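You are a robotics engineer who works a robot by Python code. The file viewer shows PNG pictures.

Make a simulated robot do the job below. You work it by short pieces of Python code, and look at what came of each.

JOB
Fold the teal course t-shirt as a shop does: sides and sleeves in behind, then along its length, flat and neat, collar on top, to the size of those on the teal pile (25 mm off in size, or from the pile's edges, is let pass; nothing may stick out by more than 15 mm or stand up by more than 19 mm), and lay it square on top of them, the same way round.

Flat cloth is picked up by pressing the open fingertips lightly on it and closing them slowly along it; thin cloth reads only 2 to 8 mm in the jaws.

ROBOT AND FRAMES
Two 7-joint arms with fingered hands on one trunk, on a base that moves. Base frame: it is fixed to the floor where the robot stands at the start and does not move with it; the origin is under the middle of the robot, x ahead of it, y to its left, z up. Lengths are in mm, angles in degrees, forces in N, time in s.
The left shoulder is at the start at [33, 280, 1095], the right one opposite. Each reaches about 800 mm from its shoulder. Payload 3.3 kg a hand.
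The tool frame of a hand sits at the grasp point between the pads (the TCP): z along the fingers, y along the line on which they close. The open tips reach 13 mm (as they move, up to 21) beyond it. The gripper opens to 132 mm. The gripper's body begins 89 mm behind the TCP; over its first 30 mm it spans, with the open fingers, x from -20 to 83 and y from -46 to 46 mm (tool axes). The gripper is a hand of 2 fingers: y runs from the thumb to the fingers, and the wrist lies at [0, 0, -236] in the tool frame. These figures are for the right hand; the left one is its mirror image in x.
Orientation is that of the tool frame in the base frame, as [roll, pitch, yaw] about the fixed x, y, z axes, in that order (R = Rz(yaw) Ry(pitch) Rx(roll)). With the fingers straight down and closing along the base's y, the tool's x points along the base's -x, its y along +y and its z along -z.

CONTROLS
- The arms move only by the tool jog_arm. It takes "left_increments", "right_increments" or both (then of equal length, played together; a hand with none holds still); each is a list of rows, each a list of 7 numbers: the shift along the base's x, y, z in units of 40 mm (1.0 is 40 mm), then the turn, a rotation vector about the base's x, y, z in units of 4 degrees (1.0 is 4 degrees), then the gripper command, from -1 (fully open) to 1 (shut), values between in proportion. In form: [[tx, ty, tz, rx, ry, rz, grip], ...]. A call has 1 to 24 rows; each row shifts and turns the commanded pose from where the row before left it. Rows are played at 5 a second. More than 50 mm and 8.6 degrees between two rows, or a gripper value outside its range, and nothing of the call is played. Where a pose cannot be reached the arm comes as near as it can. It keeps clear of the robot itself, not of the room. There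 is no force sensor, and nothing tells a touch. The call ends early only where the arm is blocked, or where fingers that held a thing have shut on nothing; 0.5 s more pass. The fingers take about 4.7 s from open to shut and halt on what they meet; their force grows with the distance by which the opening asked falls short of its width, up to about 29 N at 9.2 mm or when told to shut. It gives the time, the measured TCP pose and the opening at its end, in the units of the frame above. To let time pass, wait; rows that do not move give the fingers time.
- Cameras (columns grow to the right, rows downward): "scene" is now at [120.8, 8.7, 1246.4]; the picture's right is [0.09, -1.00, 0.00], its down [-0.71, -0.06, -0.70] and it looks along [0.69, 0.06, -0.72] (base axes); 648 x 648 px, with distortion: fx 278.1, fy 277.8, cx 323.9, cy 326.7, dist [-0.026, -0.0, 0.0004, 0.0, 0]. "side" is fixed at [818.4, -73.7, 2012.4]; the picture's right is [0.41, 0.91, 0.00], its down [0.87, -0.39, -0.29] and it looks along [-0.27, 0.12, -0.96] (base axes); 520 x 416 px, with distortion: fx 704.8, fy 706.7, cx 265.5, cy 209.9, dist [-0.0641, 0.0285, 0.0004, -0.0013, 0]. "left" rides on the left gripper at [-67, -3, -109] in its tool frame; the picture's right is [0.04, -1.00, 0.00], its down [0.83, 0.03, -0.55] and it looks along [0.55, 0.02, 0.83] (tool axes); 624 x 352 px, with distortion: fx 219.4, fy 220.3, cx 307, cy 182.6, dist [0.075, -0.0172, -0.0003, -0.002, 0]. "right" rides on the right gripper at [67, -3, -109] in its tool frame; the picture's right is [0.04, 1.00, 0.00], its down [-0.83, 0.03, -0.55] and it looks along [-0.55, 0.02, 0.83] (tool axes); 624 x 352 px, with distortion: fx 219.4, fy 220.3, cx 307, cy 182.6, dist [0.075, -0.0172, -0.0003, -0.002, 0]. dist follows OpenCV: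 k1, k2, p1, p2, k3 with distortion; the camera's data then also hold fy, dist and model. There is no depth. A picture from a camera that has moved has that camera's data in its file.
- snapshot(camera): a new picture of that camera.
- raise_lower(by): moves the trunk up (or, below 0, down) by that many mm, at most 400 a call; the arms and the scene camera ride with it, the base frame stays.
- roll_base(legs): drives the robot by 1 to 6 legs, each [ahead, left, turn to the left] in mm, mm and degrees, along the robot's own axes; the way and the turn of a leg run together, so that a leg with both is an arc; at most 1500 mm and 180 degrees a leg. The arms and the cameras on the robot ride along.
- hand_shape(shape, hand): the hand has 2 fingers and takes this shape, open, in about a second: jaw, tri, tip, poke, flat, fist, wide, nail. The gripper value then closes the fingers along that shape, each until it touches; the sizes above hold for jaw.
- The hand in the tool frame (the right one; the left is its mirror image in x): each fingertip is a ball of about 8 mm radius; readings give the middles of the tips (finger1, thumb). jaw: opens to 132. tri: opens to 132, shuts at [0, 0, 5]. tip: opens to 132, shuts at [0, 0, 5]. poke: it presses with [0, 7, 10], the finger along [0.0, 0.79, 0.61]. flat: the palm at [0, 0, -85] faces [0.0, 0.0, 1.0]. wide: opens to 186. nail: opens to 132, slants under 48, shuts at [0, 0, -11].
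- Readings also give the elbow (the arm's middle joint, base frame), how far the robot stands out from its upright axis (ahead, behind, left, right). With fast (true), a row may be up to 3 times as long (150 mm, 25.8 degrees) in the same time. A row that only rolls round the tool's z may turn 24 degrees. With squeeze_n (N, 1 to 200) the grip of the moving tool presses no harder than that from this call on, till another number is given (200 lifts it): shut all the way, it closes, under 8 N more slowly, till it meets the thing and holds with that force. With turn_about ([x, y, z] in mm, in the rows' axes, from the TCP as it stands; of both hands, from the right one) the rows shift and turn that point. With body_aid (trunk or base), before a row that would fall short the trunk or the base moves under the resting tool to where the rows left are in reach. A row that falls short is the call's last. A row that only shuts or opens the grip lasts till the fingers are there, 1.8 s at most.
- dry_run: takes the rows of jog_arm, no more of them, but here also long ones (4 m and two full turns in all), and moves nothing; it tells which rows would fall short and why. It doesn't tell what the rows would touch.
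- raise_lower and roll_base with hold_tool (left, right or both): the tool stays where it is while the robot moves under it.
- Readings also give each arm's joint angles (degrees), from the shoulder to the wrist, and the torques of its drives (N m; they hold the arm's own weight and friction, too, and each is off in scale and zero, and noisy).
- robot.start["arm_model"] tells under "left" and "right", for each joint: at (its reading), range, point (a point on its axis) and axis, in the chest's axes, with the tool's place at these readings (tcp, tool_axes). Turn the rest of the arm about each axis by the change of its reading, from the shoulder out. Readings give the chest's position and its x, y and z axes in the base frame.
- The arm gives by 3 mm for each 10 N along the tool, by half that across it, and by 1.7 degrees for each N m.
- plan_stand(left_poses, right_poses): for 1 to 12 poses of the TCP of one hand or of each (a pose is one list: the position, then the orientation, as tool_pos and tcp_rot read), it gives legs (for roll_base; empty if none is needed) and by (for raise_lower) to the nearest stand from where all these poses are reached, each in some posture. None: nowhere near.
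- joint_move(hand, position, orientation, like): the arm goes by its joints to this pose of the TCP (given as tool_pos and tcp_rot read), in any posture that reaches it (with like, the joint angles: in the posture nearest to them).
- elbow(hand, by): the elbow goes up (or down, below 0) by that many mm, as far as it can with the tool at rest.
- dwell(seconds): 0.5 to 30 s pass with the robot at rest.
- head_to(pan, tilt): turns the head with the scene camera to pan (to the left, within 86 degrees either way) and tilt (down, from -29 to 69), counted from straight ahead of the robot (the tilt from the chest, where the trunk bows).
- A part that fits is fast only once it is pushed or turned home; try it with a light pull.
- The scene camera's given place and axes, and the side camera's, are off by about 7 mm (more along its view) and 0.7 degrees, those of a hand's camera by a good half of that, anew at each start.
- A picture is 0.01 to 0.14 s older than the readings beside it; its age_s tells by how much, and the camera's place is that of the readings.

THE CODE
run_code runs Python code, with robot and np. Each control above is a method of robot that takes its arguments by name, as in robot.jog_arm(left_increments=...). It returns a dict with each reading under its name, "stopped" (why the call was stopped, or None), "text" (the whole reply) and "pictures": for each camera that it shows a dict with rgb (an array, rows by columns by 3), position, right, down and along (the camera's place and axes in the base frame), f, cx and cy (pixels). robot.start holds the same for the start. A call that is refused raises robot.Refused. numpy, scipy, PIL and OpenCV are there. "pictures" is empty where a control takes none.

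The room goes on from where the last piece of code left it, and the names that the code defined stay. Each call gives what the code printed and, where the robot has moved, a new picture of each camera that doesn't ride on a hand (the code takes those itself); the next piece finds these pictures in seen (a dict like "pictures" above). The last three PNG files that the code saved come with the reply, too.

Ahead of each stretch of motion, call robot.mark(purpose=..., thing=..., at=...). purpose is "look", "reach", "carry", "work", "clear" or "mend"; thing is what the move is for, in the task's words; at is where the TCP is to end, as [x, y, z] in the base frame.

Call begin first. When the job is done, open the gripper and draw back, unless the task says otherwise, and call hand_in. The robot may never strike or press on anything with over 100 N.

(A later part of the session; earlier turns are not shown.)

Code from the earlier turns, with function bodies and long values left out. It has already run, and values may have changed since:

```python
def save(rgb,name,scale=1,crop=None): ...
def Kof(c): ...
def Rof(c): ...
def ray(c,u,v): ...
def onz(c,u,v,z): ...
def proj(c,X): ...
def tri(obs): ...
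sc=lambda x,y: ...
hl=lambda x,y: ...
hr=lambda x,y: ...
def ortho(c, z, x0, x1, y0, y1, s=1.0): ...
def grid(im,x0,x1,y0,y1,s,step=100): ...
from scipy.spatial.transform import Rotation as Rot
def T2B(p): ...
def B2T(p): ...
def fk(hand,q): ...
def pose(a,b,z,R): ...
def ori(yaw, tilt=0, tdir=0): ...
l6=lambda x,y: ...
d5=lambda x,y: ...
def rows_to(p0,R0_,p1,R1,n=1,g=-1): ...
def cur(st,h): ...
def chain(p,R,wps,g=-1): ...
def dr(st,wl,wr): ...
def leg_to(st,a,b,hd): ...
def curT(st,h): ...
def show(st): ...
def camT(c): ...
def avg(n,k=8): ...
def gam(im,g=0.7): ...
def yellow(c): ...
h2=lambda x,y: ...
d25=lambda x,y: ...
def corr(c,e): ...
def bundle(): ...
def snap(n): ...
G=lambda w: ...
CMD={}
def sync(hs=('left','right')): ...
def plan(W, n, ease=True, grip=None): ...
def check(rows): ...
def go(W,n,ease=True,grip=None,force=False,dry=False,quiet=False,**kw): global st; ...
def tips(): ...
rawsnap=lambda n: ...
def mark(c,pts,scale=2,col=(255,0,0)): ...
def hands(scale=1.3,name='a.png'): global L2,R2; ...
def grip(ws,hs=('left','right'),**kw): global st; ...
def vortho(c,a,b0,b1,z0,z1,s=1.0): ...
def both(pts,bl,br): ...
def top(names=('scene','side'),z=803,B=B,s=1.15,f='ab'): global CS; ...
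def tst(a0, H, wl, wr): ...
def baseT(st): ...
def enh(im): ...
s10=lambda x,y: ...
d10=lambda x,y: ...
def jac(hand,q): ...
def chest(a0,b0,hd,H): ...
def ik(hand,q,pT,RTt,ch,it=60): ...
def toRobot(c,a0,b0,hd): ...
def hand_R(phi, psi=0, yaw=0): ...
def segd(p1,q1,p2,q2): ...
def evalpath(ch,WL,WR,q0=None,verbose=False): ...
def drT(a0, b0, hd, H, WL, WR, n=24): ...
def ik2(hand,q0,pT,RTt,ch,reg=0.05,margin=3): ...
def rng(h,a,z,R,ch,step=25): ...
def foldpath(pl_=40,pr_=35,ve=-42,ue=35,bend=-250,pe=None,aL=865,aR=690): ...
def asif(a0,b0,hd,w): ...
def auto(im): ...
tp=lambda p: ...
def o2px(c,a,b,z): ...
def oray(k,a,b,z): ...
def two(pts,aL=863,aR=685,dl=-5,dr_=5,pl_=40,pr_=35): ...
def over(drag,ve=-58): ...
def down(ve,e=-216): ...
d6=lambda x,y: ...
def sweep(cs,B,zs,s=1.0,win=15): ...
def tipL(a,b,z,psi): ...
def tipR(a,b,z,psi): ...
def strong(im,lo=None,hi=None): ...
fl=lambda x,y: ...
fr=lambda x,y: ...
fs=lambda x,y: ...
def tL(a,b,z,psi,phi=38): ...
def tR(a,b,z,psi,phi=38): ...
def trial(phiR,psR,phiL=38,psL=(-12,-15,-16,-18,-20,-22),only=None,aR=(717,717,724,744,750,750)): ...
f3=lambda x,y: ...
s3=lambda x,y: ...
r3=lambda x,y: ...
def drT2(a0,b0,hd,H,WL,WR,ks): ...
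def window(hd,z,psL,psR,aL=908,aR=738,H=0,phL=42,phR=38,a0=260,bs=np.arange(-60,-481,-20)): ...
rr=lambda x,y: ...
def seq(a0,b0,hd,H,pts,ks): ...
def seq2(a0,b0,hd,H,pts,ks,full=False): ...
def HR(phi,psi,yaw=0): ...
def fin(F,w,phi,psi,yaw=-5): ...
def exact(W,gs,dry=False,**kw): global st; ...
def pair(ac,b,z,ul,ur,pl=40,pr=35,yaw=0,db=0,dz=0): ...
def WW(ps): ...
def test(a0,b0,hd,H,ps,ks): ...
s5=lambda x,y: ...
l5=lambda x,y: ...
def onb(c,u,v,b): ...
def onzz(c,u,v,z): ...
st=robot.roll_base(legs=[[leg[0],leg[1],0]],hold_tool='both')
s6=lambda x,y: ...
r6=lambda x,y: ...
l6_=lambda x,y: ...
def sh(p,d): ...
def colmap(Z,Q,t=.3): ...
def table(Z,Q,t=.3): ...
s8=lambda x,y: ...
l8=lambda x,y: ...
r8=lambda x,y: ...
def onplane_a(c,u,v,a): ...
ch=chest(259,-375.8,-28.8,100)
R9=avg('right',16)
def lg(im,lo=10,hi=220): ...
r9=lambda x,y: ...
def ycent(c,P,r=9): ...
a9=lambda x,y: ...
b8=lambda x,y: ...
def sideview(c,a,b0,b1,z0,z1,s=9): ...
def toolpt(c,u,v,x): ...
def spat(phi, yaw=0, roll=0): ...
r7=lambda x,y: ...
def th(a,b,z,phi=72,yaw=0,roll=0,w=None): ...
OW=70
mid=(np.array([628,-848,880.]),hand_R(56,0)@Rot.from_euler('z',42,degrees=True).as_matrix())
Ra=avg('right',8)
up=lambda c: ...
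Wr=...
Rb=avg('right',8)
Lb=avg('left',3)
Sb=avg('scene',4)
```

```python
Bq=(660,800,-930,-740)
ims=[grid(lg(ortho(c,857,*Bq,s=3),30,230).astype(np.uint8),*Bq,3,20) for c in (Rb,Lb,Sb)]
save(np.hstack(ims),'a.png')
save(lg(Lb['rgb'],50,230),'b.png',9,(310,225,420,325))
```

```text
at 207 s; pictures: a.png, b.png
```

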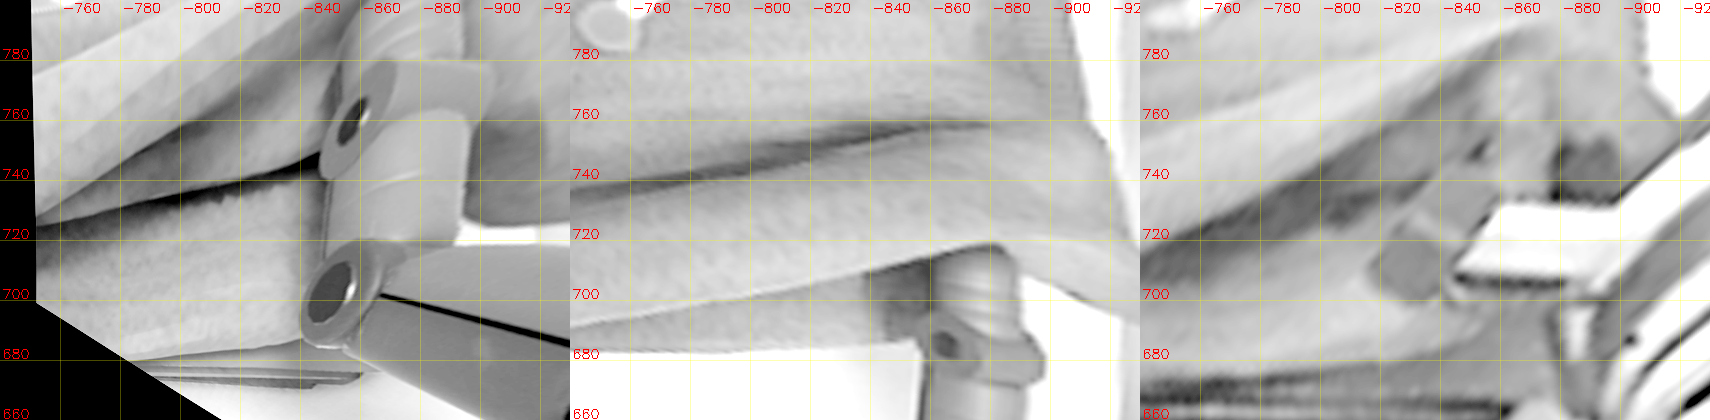

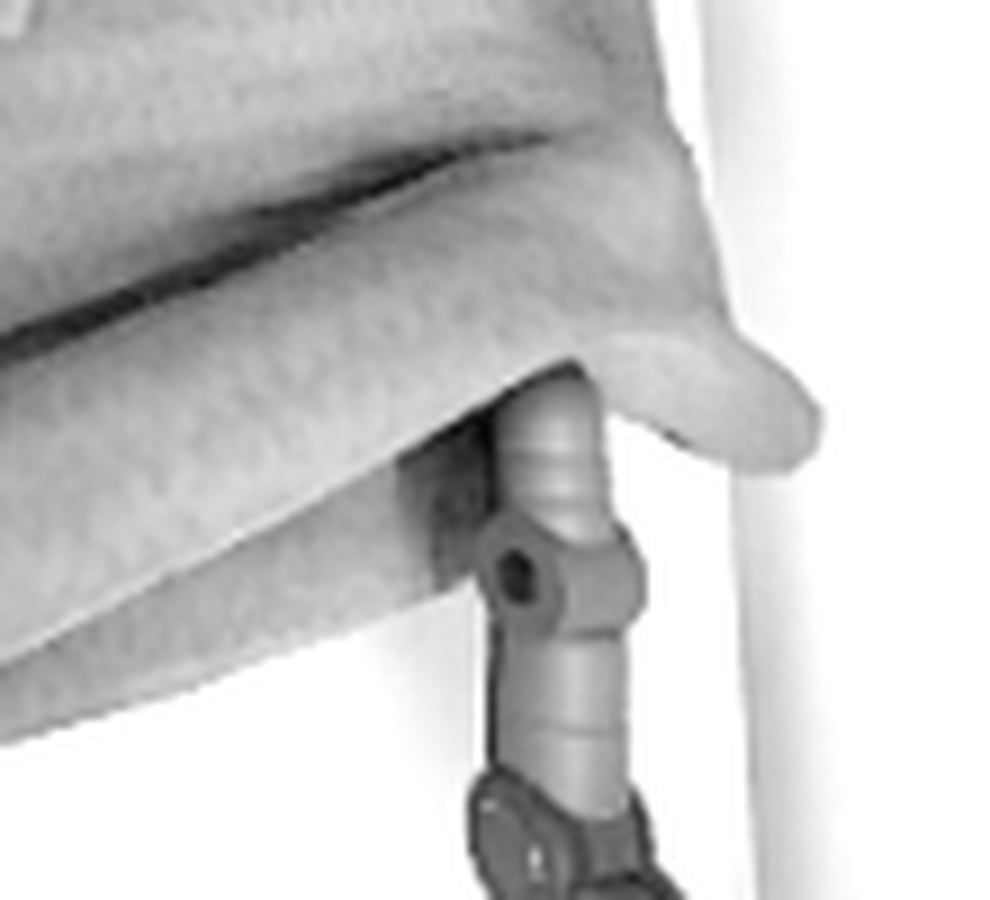

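```python
Wr={'right':[th(718,-822,897,70,-5),th(704,-817,883,67,-5),th(690,-814,871,63,-5),th(676,-812,860,58,-5),th(664,-812,850,52,-5)]}
robot.mark(purpose='mend',thing='near edge of the folded teal t-shirt',at=list(T2B(Wr['right'][-1][0])))
go(Wr,9)
Rb=avg('right',8);Lb=avg('left',3);Sb=avg('scene',4)
save(gam(up(Rb),.6),'a.png',3.5,(0,200,352,560))
save(gam(Lb['rgb'],.7),'b.png',2)
save(gam(Sb['rgb'],.7),'c.png',5,(170,240,380,410))
```

```text
{'right': (np.float64(14.4), np.float64(2.9))} every row is in reach
stopped None clock 209.0 base T [ 259.1 -375.9  -28.8] chest [ 268.4 -381.1 1196.3] travel [-479.0, 282.0] pitch 1.7
  left [ 829.4 -651.6 1019.4] z [ 64. -43. -64.] y [ -0.  83. -56.] gap 108.3 q [ 99.7  -2.2 -95.8  63.2 -60.9 -33.4 -79.2] elb [ 650.  -313.9 1235. ]
  right [ 687.9 -811.8  888.2] z [ 78.  -7. -62.] y [61. -6. 79.] gap 69.9 q [ 52.9  36.9 -58.5  93.8 -35.1 -37.9  79.2] elb [ 249.3 -866.3 1054. ]
at 209 s; pictures: scene, side, a.png, b.png, c.png
```

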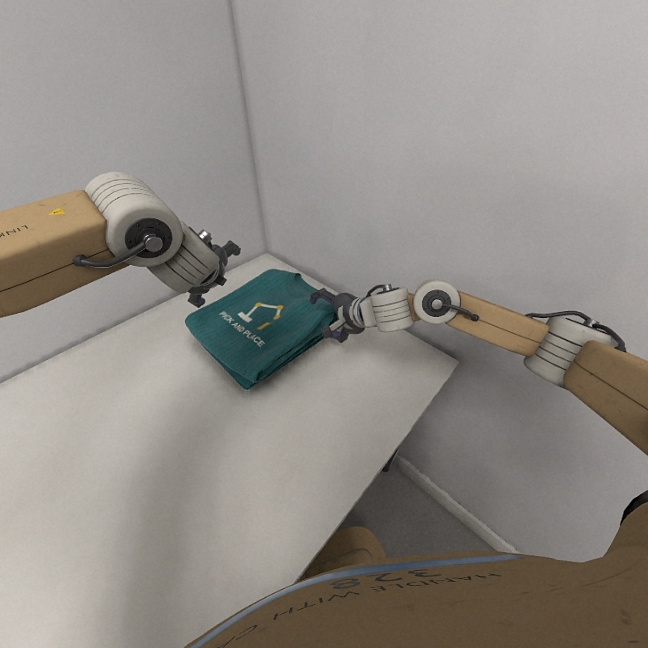

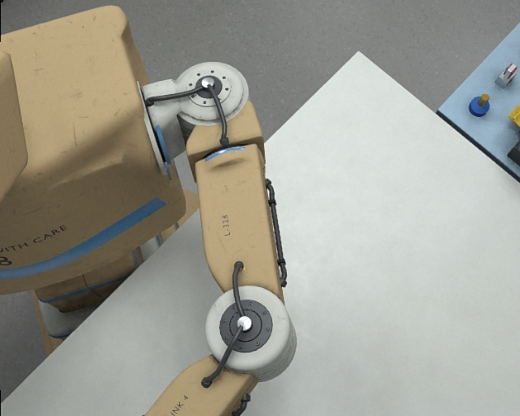

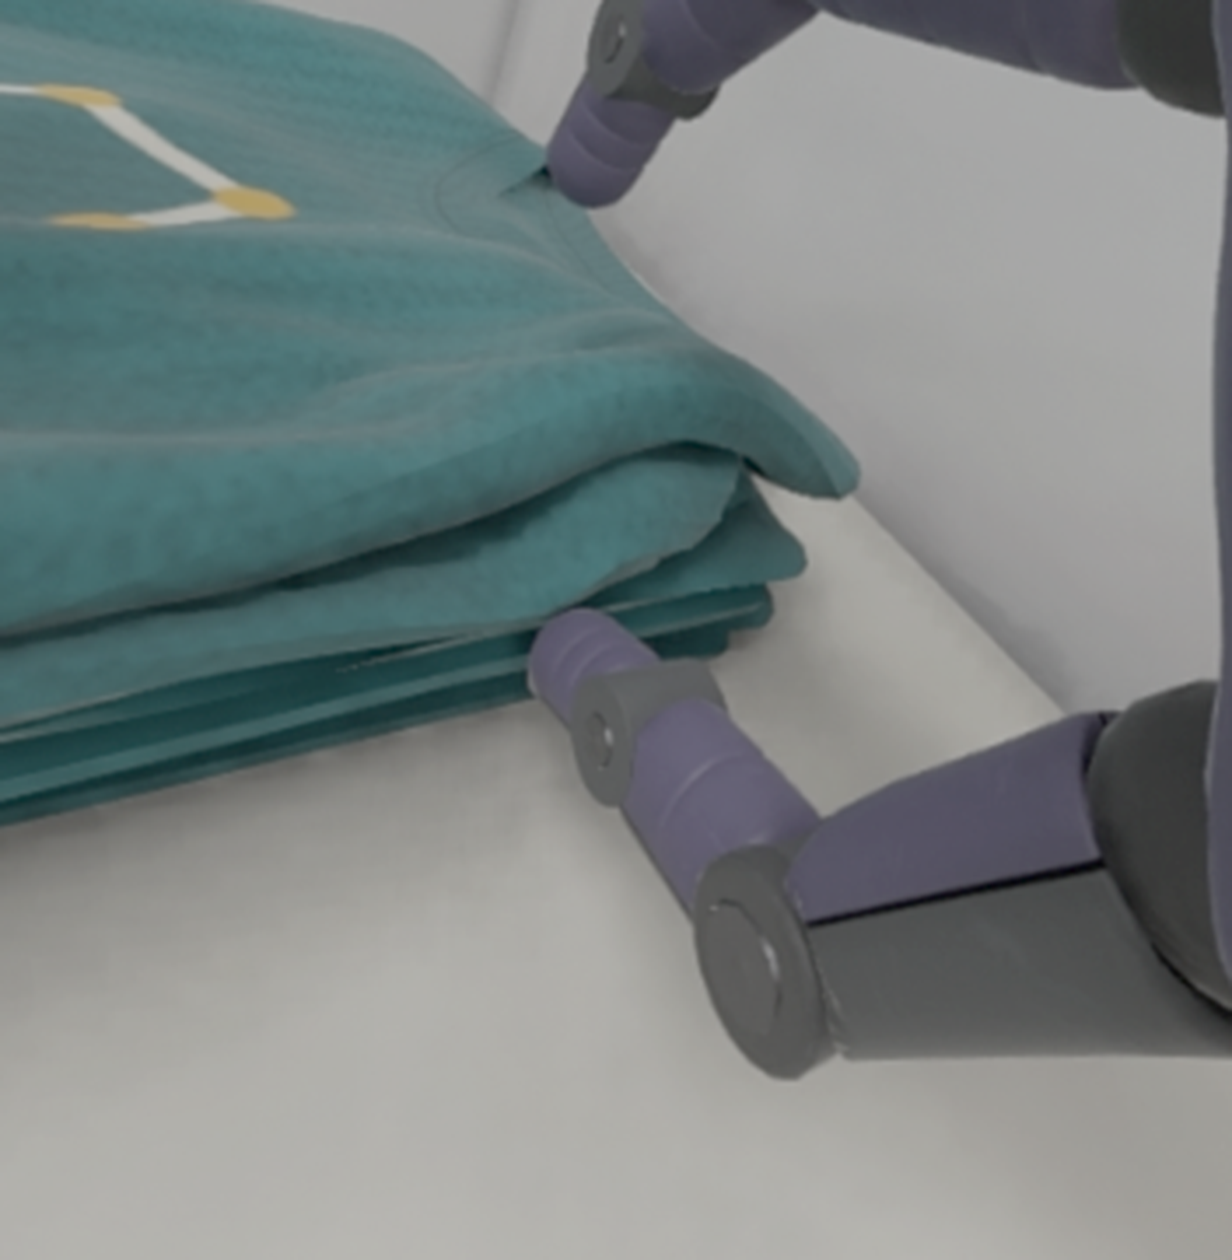

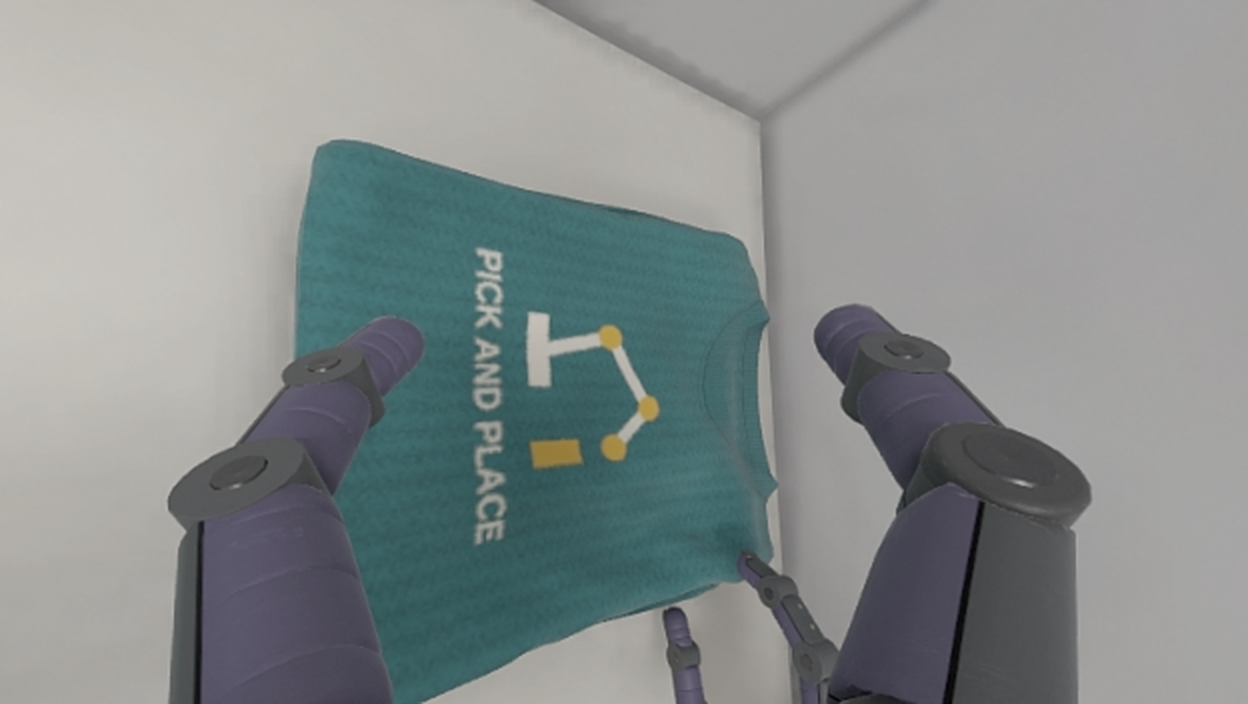

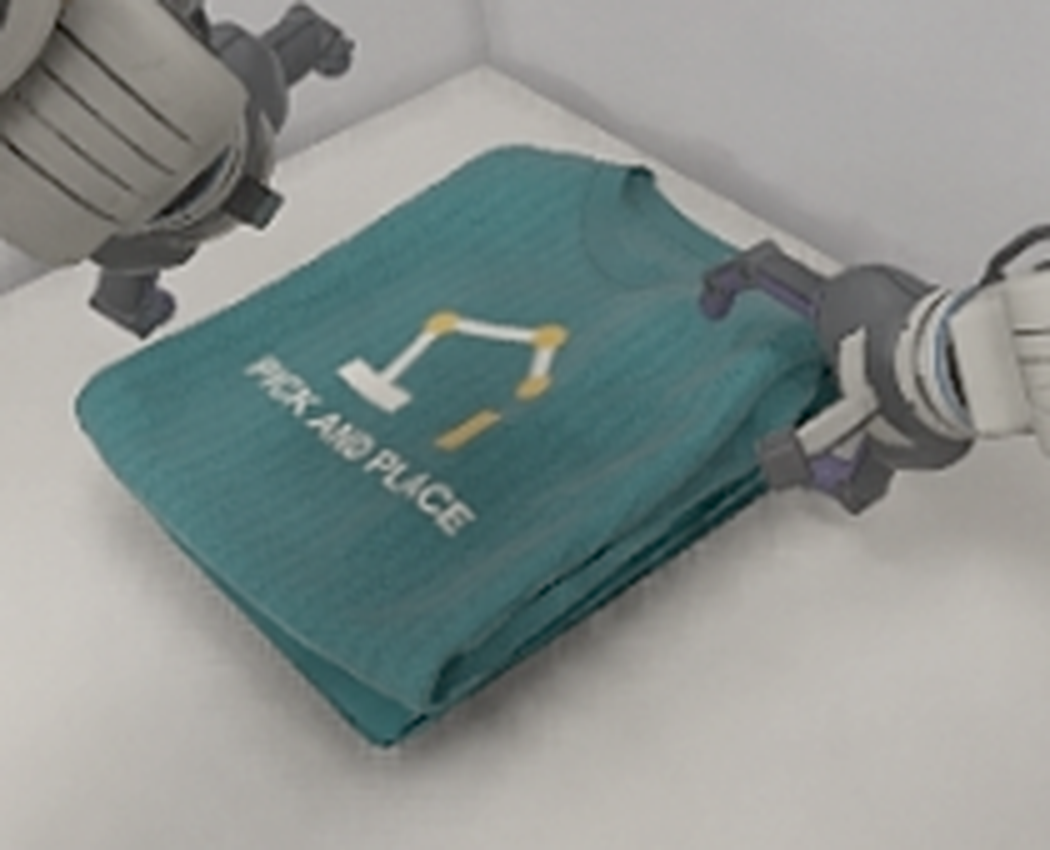

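```python
def fg(a,b,z,w,phi,yaw=-5):
    R=spat(phi,yaw); return (np.array([a,b,z],float)-R@np.array([0,w/2+7.6,5.]),R)
bP=-817
app=[fg(722,bP,902,58,40),fg(722,bP,880,48,29),fg(722,bP,869,44,24)]
for w_,W_ in zip((58,48,44),app): print('thumb',W_[0]+W_[1]@[0,-(w_/2+9.2),5])
ws=[38,32,26,20,14];zf=[865.5,863,860.5,858.5,857]
cl=[fg(722,bP,z,w,23) for w,z in zip(ws,zf)];cl+=[fg(721,bP,856.5,10,23)]*2
for w_,W_ in zip(ws+[10],cl): print('thumb',W_[0]+W_[1]@[0,-(w_/2+9.2),5])
ok=go({'right':app+cl[:-1]},16,dry=True,grip={'right':G(44)})
if ok:
    robot.mark(purpose='mend',thing='near edge of the folded teal t-shirt',at=list(T2B(cl[-1][0])))
    go({'right':app},7,grip={'right':[G(w) for w in (64,58,53,48,44,44,44)]},quiet=True)
    exact({'right':cl},[G(w) for w in ws]+[1,1]);tips()
    Rb=avg('right',4);Lb=avg('left',3)
    save(gam(up(Rb),.6),'a.png',3,(0,120,352,520))
    save(gam(Lb['rgb'],.7),'b.png',2)
```

```text
thumb [ 664.9 -812.   853.9]
thumb [ 665.5 -812.1  848.6]
thumb [ 666.7 -812.2  844.3]
thumb [ 671.7 -812.6  844.1]
thumb [ 677.3 -813.1  843.9]
thumb [ 682.8 -813.6  843.8]
thumb [ 688.3 -814.   844.1]
thumb [ 693.8 -814.5  845. ]
thumb [ 696.4 -814.8  846. ]
{'right': (np.float64(7.2), np.float64(2.5))} every row is in reach
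{'right': (np.float64(3.2), np.float64(1.0))} every row is in reach
stopped None clock 213.6 base T [ 259.5 -375.4  -28.8] chest [ 268.9 -380.5 1196.3] travel [-479.0, 282.0] pitch 1.7
  left [ 829.6 -651.2 1019.5] z [ 64. -43. -64.] y [ -0.  83. -56.] gap 108.3 q [ 99.7  -2.2 -95.8  63.2 -61.  -33.4 -79.1] elb [ 650.  -313.9 1236. ]
  right [ 708.3 -813.8  857.3] z [ 39.  -3. -92.] y [92. -8. 39.] gap 14.8 q [ 76.3   9.9 -60.9  38.8 -68.1 -28.1  79.2] elb [ 384.1 -792.  1134. ]
  left tool [[0.0, 62.4, 5.6], [0.0, -64.0, 5.3]] T [[832.9, -601.9, 981.0], [833.3, -706.5, 1051.9]] off cmd [-0.4  3.8 -0.5] tq [10.6, -0.22, 6.09, 0.11, 0.94, -0.45, -0.03]
  right tool [[-0.3, 10.0, 2.3], [-0.2, -12.2, 2.3]] T [[718.4, -814.9, 859.1], [698.0, -813.1, 850.4]] off cmd [0.8 2.1 1.1] tq [16.01, 0.19, 2.75, 2.03, 0.62, 0.08, -0.06]
at 214 s; pictures: scene, side, a.png, b.png
```

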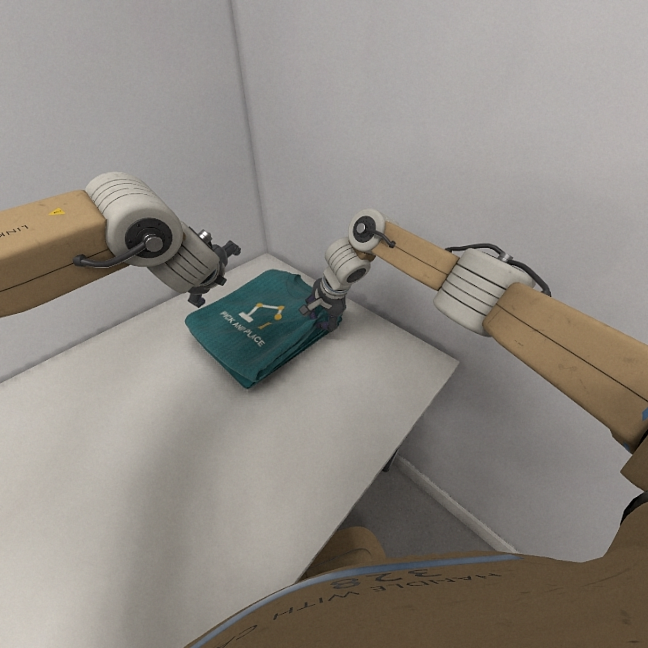

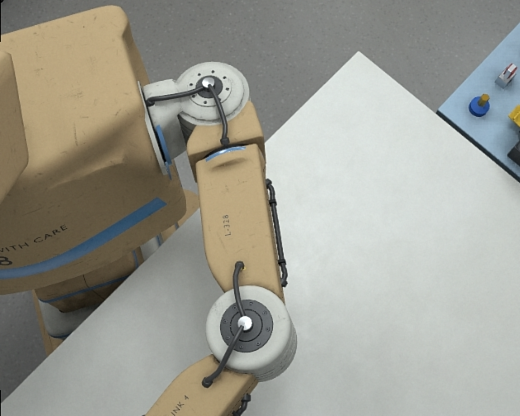

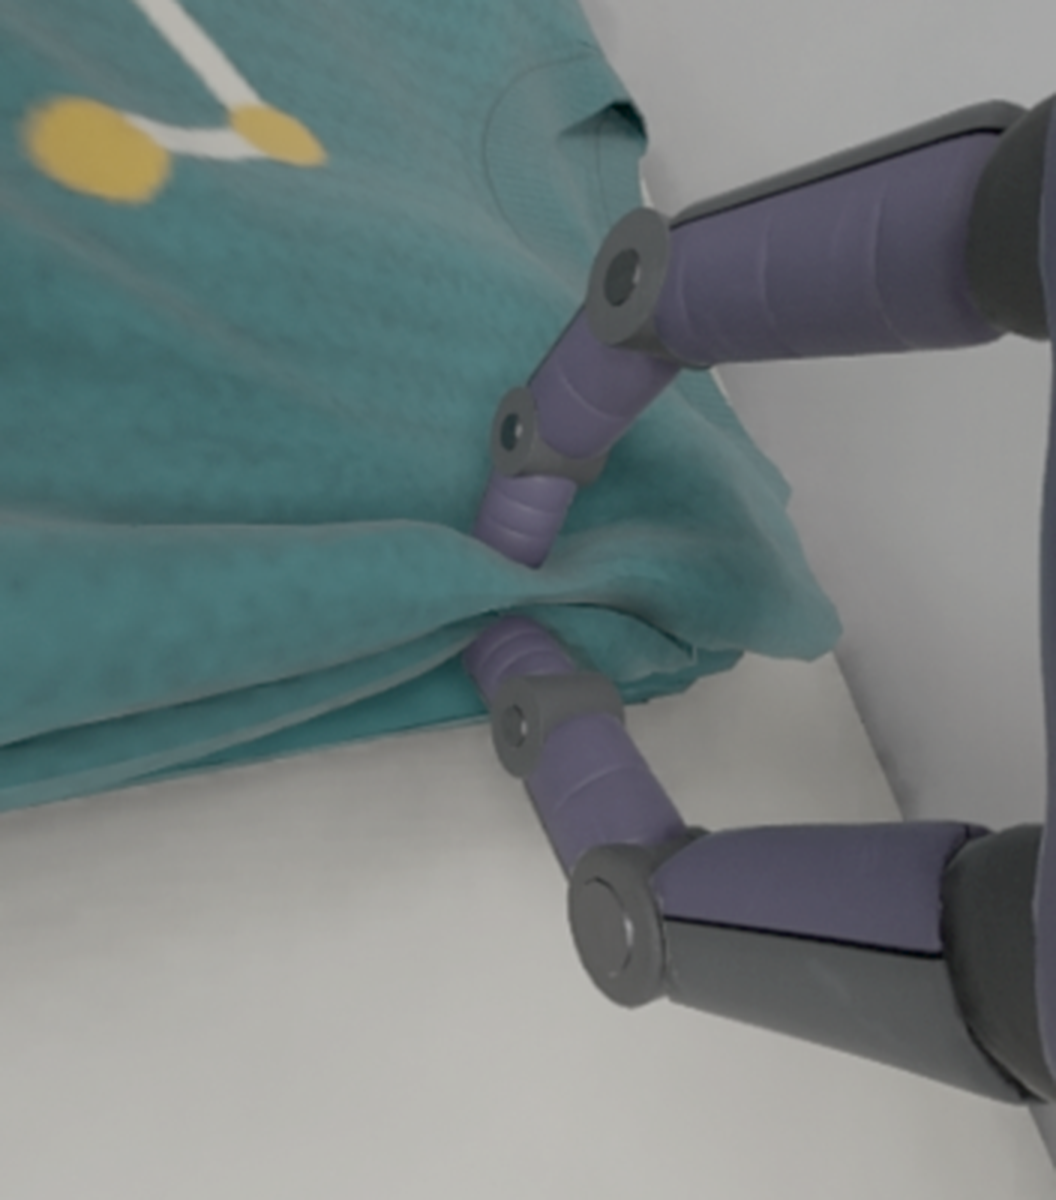

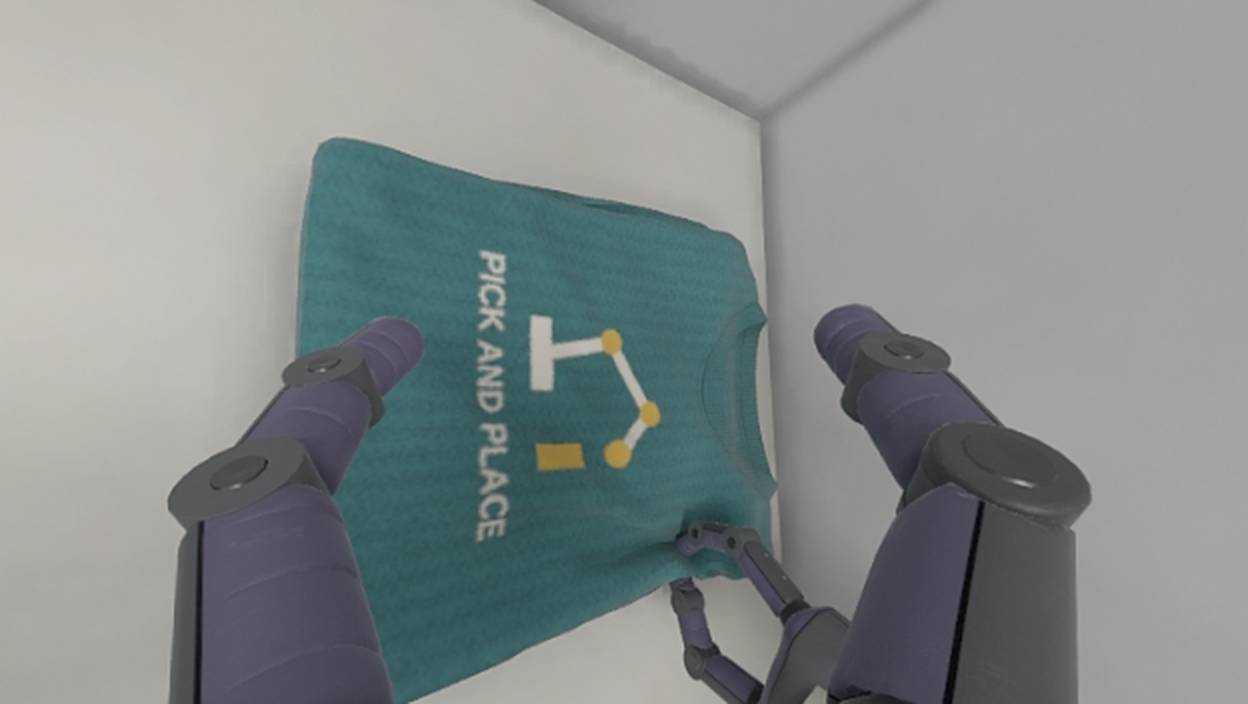

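```python
def pc(a,b,z,phi,yaw=-5):
    R=spat(phi,yaw); return (np.array([a,b,z],float)-R@np.array([0,-1.1,2.3]),R)
Wr={'right':[pc(710,-816,872,33),pc(714,-815,890,46),pc(718,-814,903,58)]}
robot.mark(purpose='mend',thing='tucked hem corner of the folded teal t-shirt',at=list(T2B(Wr['right'][-1][0])))
go(Wr,8)
Rb=avg('right',6);Lb=avg('left',3);Sb=avg('scene',4)
save(gam(up(Rb),.55),'a.png',3.5,(0,180,352,520))
save(gam(Lb['rgb'],.7),'b.png',2)
save(gam(Sb['rgb'],.6),'c.png',5,(170,240,380,410))
```

```text
{'right': (np.float64(9.0), np.float64(5.5))} every row is in reach
stopped None clock 216.3 base T [ 259.3 -375.8  -28.8] chest [ 268.7 -381.  1196.4] travel [-479.0, 282.0] pitch 1.7
  left [ 829.6 -651.5 1019.4] z [ 64. -43. -64.] y [ -0.  83. -56.] gap 108.3 q [ 99.7  -2.2 -95.8  63.2 -60.9 -33.4 -79.2] elb [ 650.  -313.9 1236. ]
  right [ 718.2 -811.5  905.1] z [ 84.  -7. -53.] y [53. -5. 85.] gap 12.3 q [ 54.2  34.9 -61.6  90.  -25.1 -34.9  73.8] elb [ 260.2 -861.1 1055. ]
at 217 s; pictures: scene, side, a.png, b.png, c.png
```

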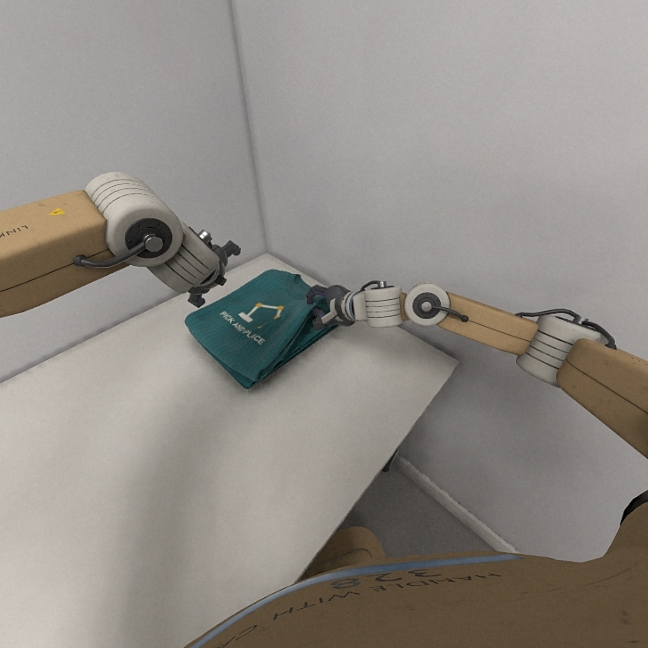

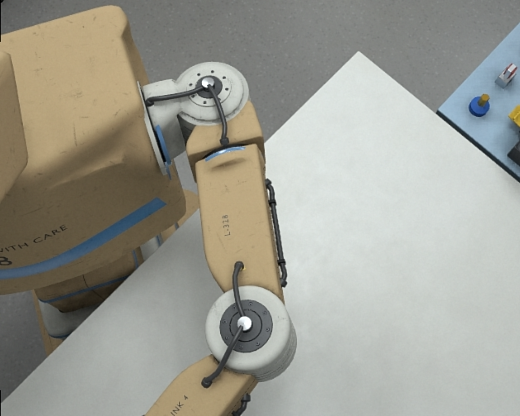

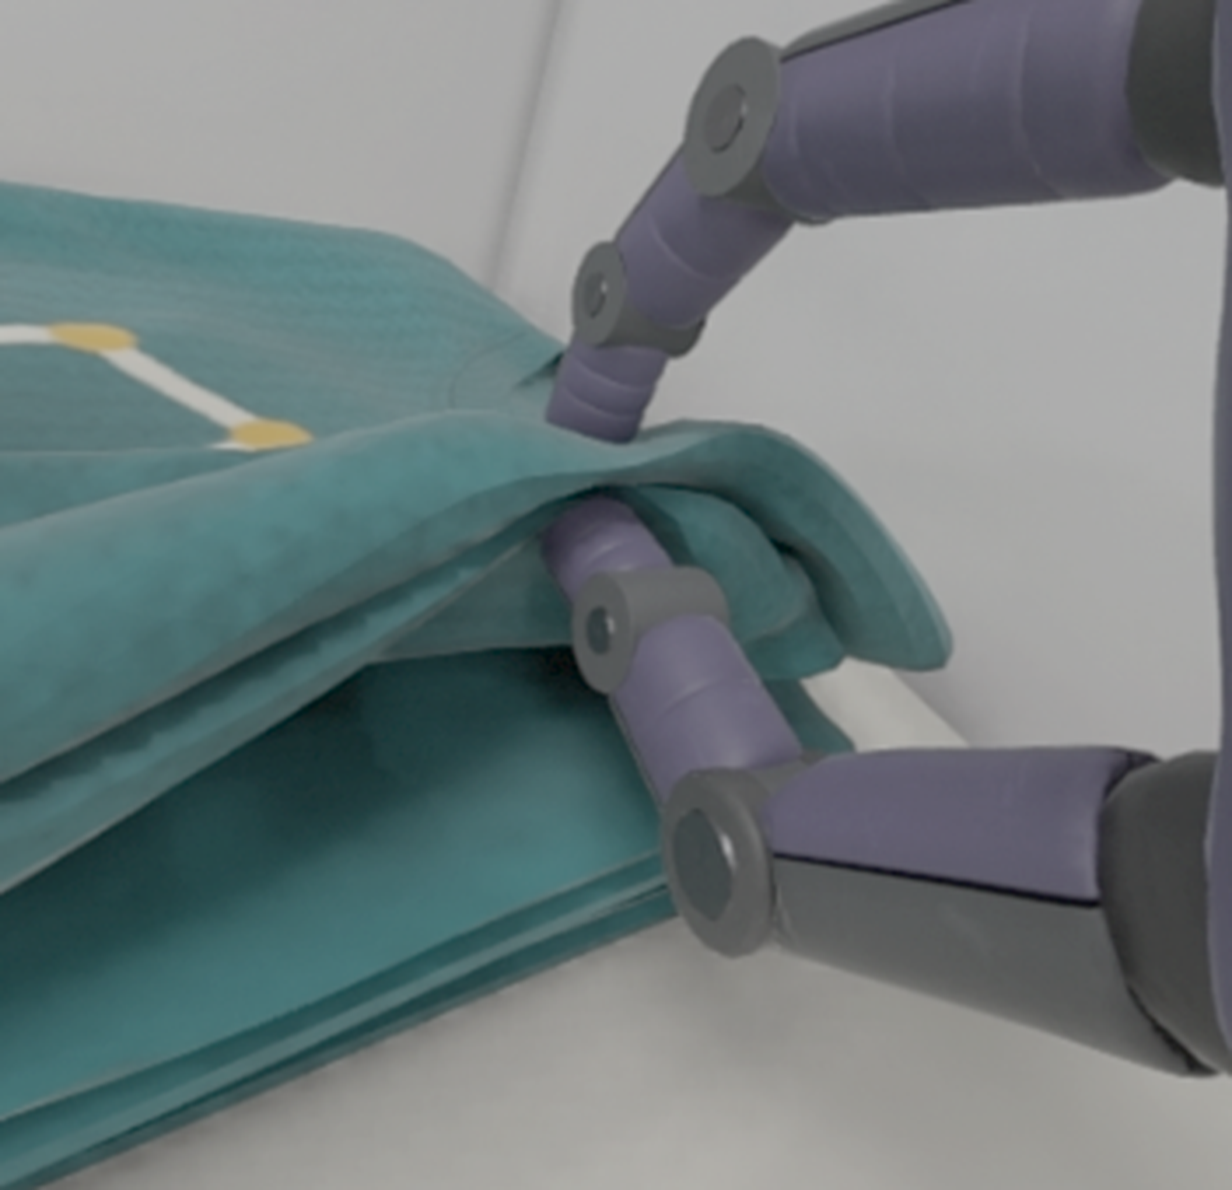

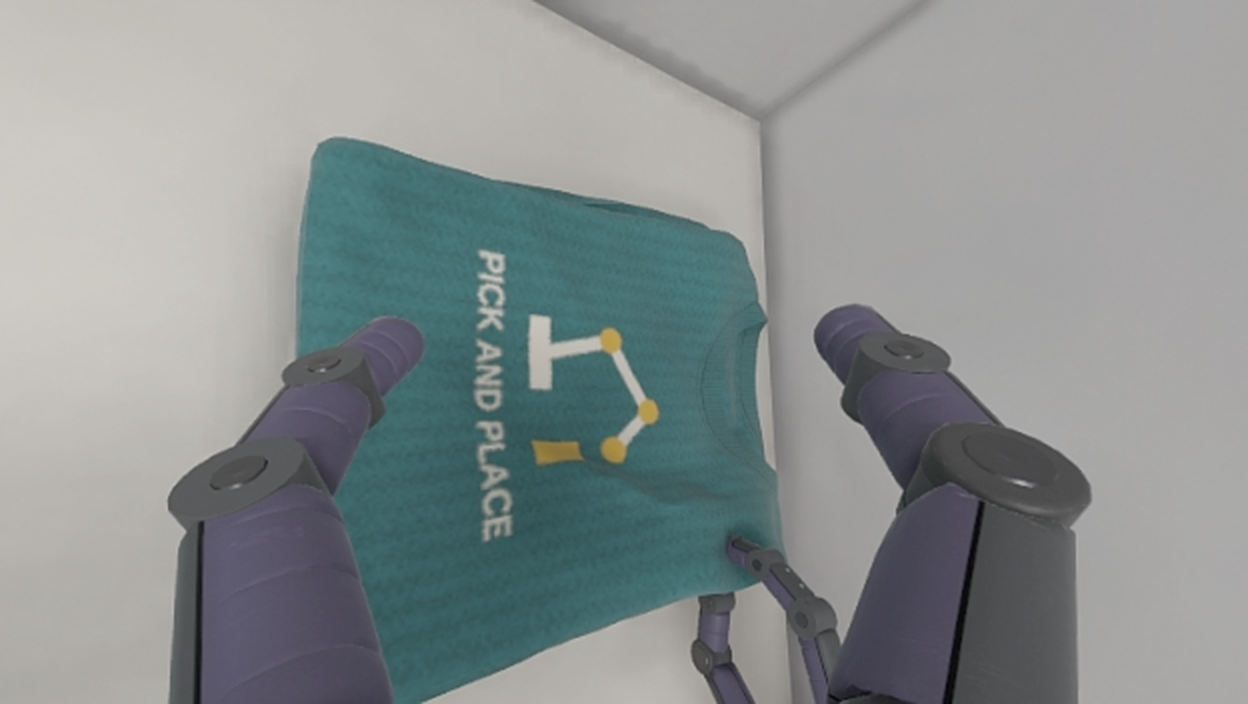

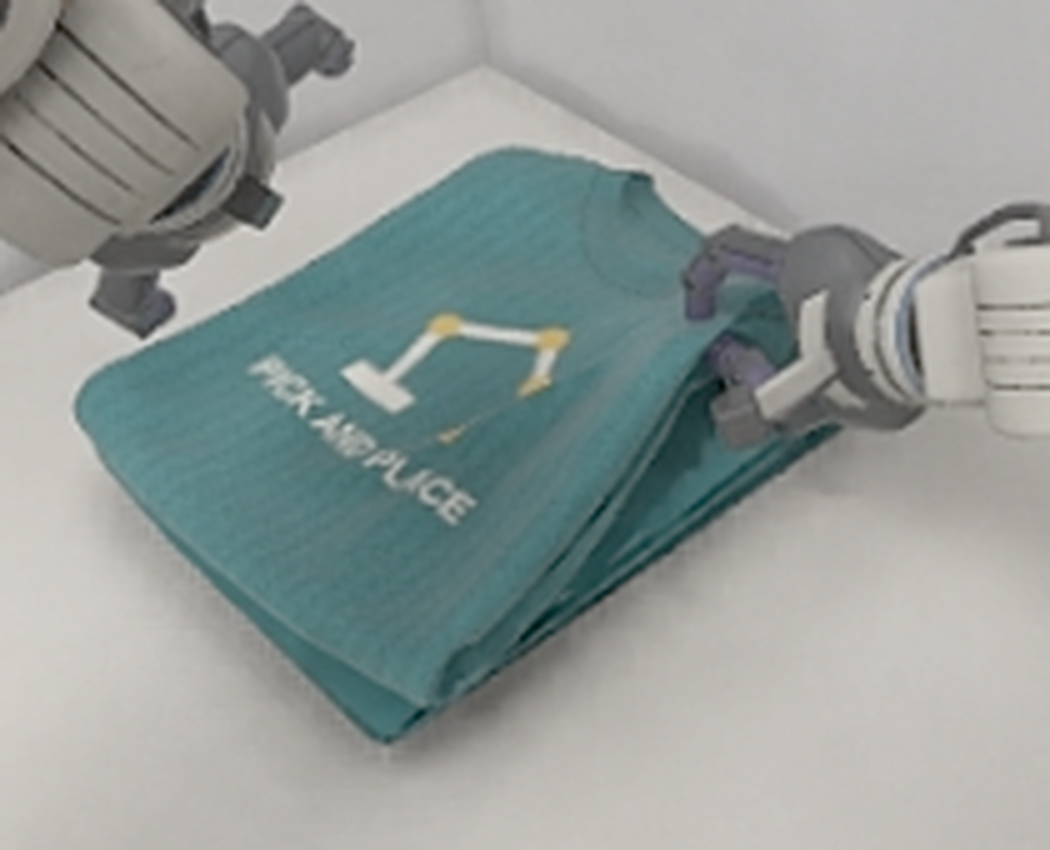

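```python
Rb=avg('right',20)
save(lg(up(Rb),35,200),'a.png',10,(150,285,285,400))
print(Rb['position'])
```

```text
[ 628.9 -737.8  960.6]
at 220 s; pictures: a.png
```

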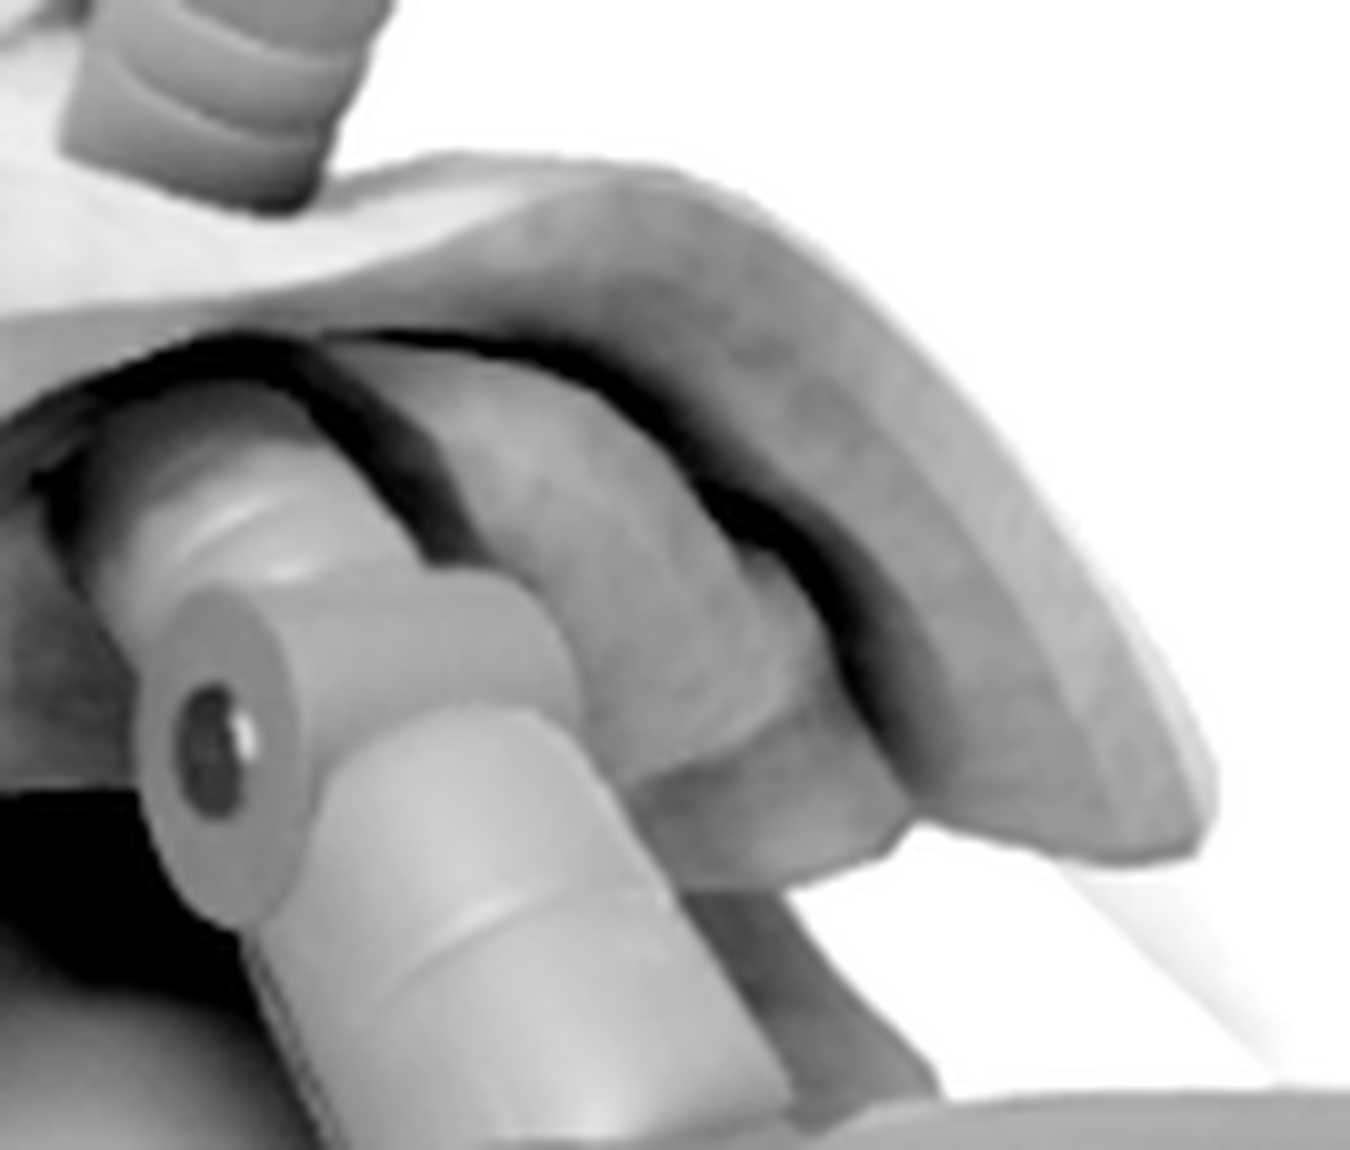

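```python
def rot_px(c,x,y):  # pixel of the upright (rot90) picture -> original
    return (c,623-y,x)
ub=lambda x,y:rot_px(Rb,150+x/10-.45,285+y/10-.45)
for n,xy in {'tube end':(810,640),'tube end low':(700,750),'part corner':(910,810),'part bottom':(750,890),'shoulder':(1210,800),'belly':(50,790),'thumb':(230,480)}.items(): print(n,[onplane_a(*ub(*xy),a).round(0) for a in (695,705,715,730,750)])
save(lg(Sb['rgb'],30,180),'b.png',12,(295,280,350,345))
```

```text
tube end [array([ 695., -845.,  894.]), array([ 705., -861.,  884.]), array([ 715., -878.,  874.]), array([ 730., -902.,  859.]), array([ 750., -935.,  839.])]
tube end low [array([ 695., -840.,  886.]), array([ 705., -855.,  875.]), array([ 715., -871.,  864.]), array([ 730., -894.,  847.]), array([ 750., -925.,  824.])]
part corner [array([ 695., -867.,  876.]), array([ 705., -887.,  863.]), array([ 715., -906.,  850.]), array([ 730., -935.,  831.]), array([ 750., -974.,  806.])]
part bottom [array([ 695., -853.,  871.]), array([ 705., -870.,  858.]), array([ 715., -888.,  844.]), array([ 730., -914.,  824.]), array([ 750., -948.,  797.])]
shoulder [array([ 695., -911.,  869.]), array([ 705., -938.,  855.]), array([ 715., -964.,  841.]), array([  730., -1003.,   820.]), array([  750., -1056.,   792.])]
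belly [array([ 695., -792.,  892.]), array([ 705., -800.,  882.]), array([ 715., -808.,  871.]), array([ 730., -820.,  856.]), array([ 750., -836.,  835.])]
thumb [array([ 695., -796.,  910.]), array([ 705., -804.,  902.]), array([ 715., -813.,  894.]), array([ 730., -826.,  883.]), array([ 750., -844.,  868.])]
at 220 s; pictures: b.png
```

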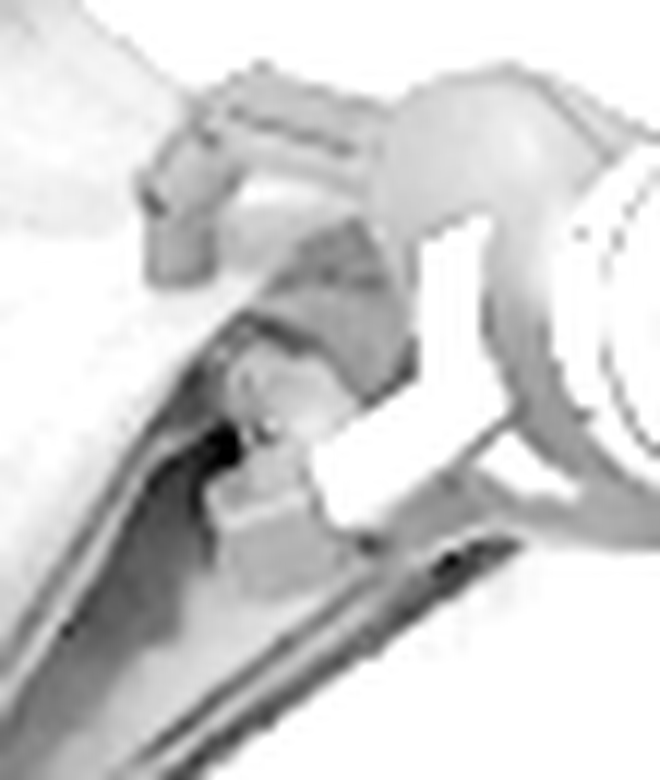

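```python
Wr={'right':[pc(713,-817,888,60),pc(708,-814,872,62),pc(705,-807,858,62)]}
robot.mark(purpose='mend',thing='tucked hem corner of the folded teal t-shirt',at=list(T2B(Wr['right'][-1][0])))
go(Wr,7,quiet=True)
Rb=avg('right',3)
save(gam(up(Rb),.55),'b.png',3.5,(0,180,352,520))
p,R=CMD['right'];T0=p+R@np.array([0,-12.2,3.]);print('thumb',T0)
rel=[th(T0[0],T0[1],T0[2],62,-5,w=16),th(T0[0]-1,T0[1],T0[2],62,-5,w=22),th(T0[0]-5,T0[1],T0[2]-1,62,-5,w=28),th(T0[0]-12,T0[1],T0[2]-2,62,-5,w=34),th(T0[0]-22,T0[1],T0[2]-5,63,-5,w=40),th(T0[0]-36,T0[1]-2,T0[2]-8,64,-4,w=45)]
robot.mark(purpose='clear',thing='near edge of the folded teal t-shirt',at=list(T2B([640,-900,862])))
exact({'right':rel},[G(w) for w in (16,22,28,34,40,46)])
go({'right':[([655,-850,864],spat(72,-2)),([640,-900,860],spat(78,2))]},6,grip={'right':G(50)})
Rc_=avg('right',10);Lb=avg('left',3);Sb=avg('scene',4)
save(lg(up(Rc_),14,240),'a.png',5,(0,200,260,400))
save(gam(Sb['rgb'],.6),'c.png',5,(170,240,380,410));print(Rc_['position'])
```

```text
thumb [ 700.4 -806.6  847.9]
{'right': (np.float64(13.5), np.float64(1.4))} every row is in reach
stopped None clock 223.0 base T [ 258.8 -375.9  -28.8] chest [ 268.  -381.  1196.7] travel [-479.0, 282.0] pitch 1.7
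  left [ 829.5 -651.5 1019.5] z [ 64. -43. -64.] y [ -0.  83. -56.] gap 108.3 q [ 99.6  -2.2 -95.9  63.1 -60.8 -33.4 -79.3] elb [ 650.  -313.9 1236. ]
  right [ 674.8 -806.9  869.9] z [ 90.  -6. -44.] y [44. -3. 90.] gap 46.2 q [ 43.1  42.  -66.6  96.9  -3.2 -30.   62.9] elb [ 206.3 -865.4 1030. ]
{'right': (np.float64(22.1), np.float64(3.9))} every row is in reach
stopped None clock 224.7 base T [ 258.6 -376.2  -28.8] chest [ 267.8 -381.3 1196.7] travel [-479.0, 282.0] pitch 1.7
  left [ 829.5 -651.4 1019.5] z [ 64. -43. -64.] y [ -0.  83. -56.] gap 108.3 q [ 99.6  -2.1 -95.9  63.2 -60.8 -33.4 -79.2] elb [ 650.  -313.9 1236. ]
  right [ 640.2 -897.6  859.7] z [ 98.   4. -21.] y [21.  1. 98.] gap 49.8 q [ 35.9  48.1 -64.1  77.9   9.3   8.6  58.3] elb [ 164.9 -870.7 1028. ]
[ 529.6 -835.7  879.1]
at 225 s; pictures: scene, side, b.png, a.png, c.png
```

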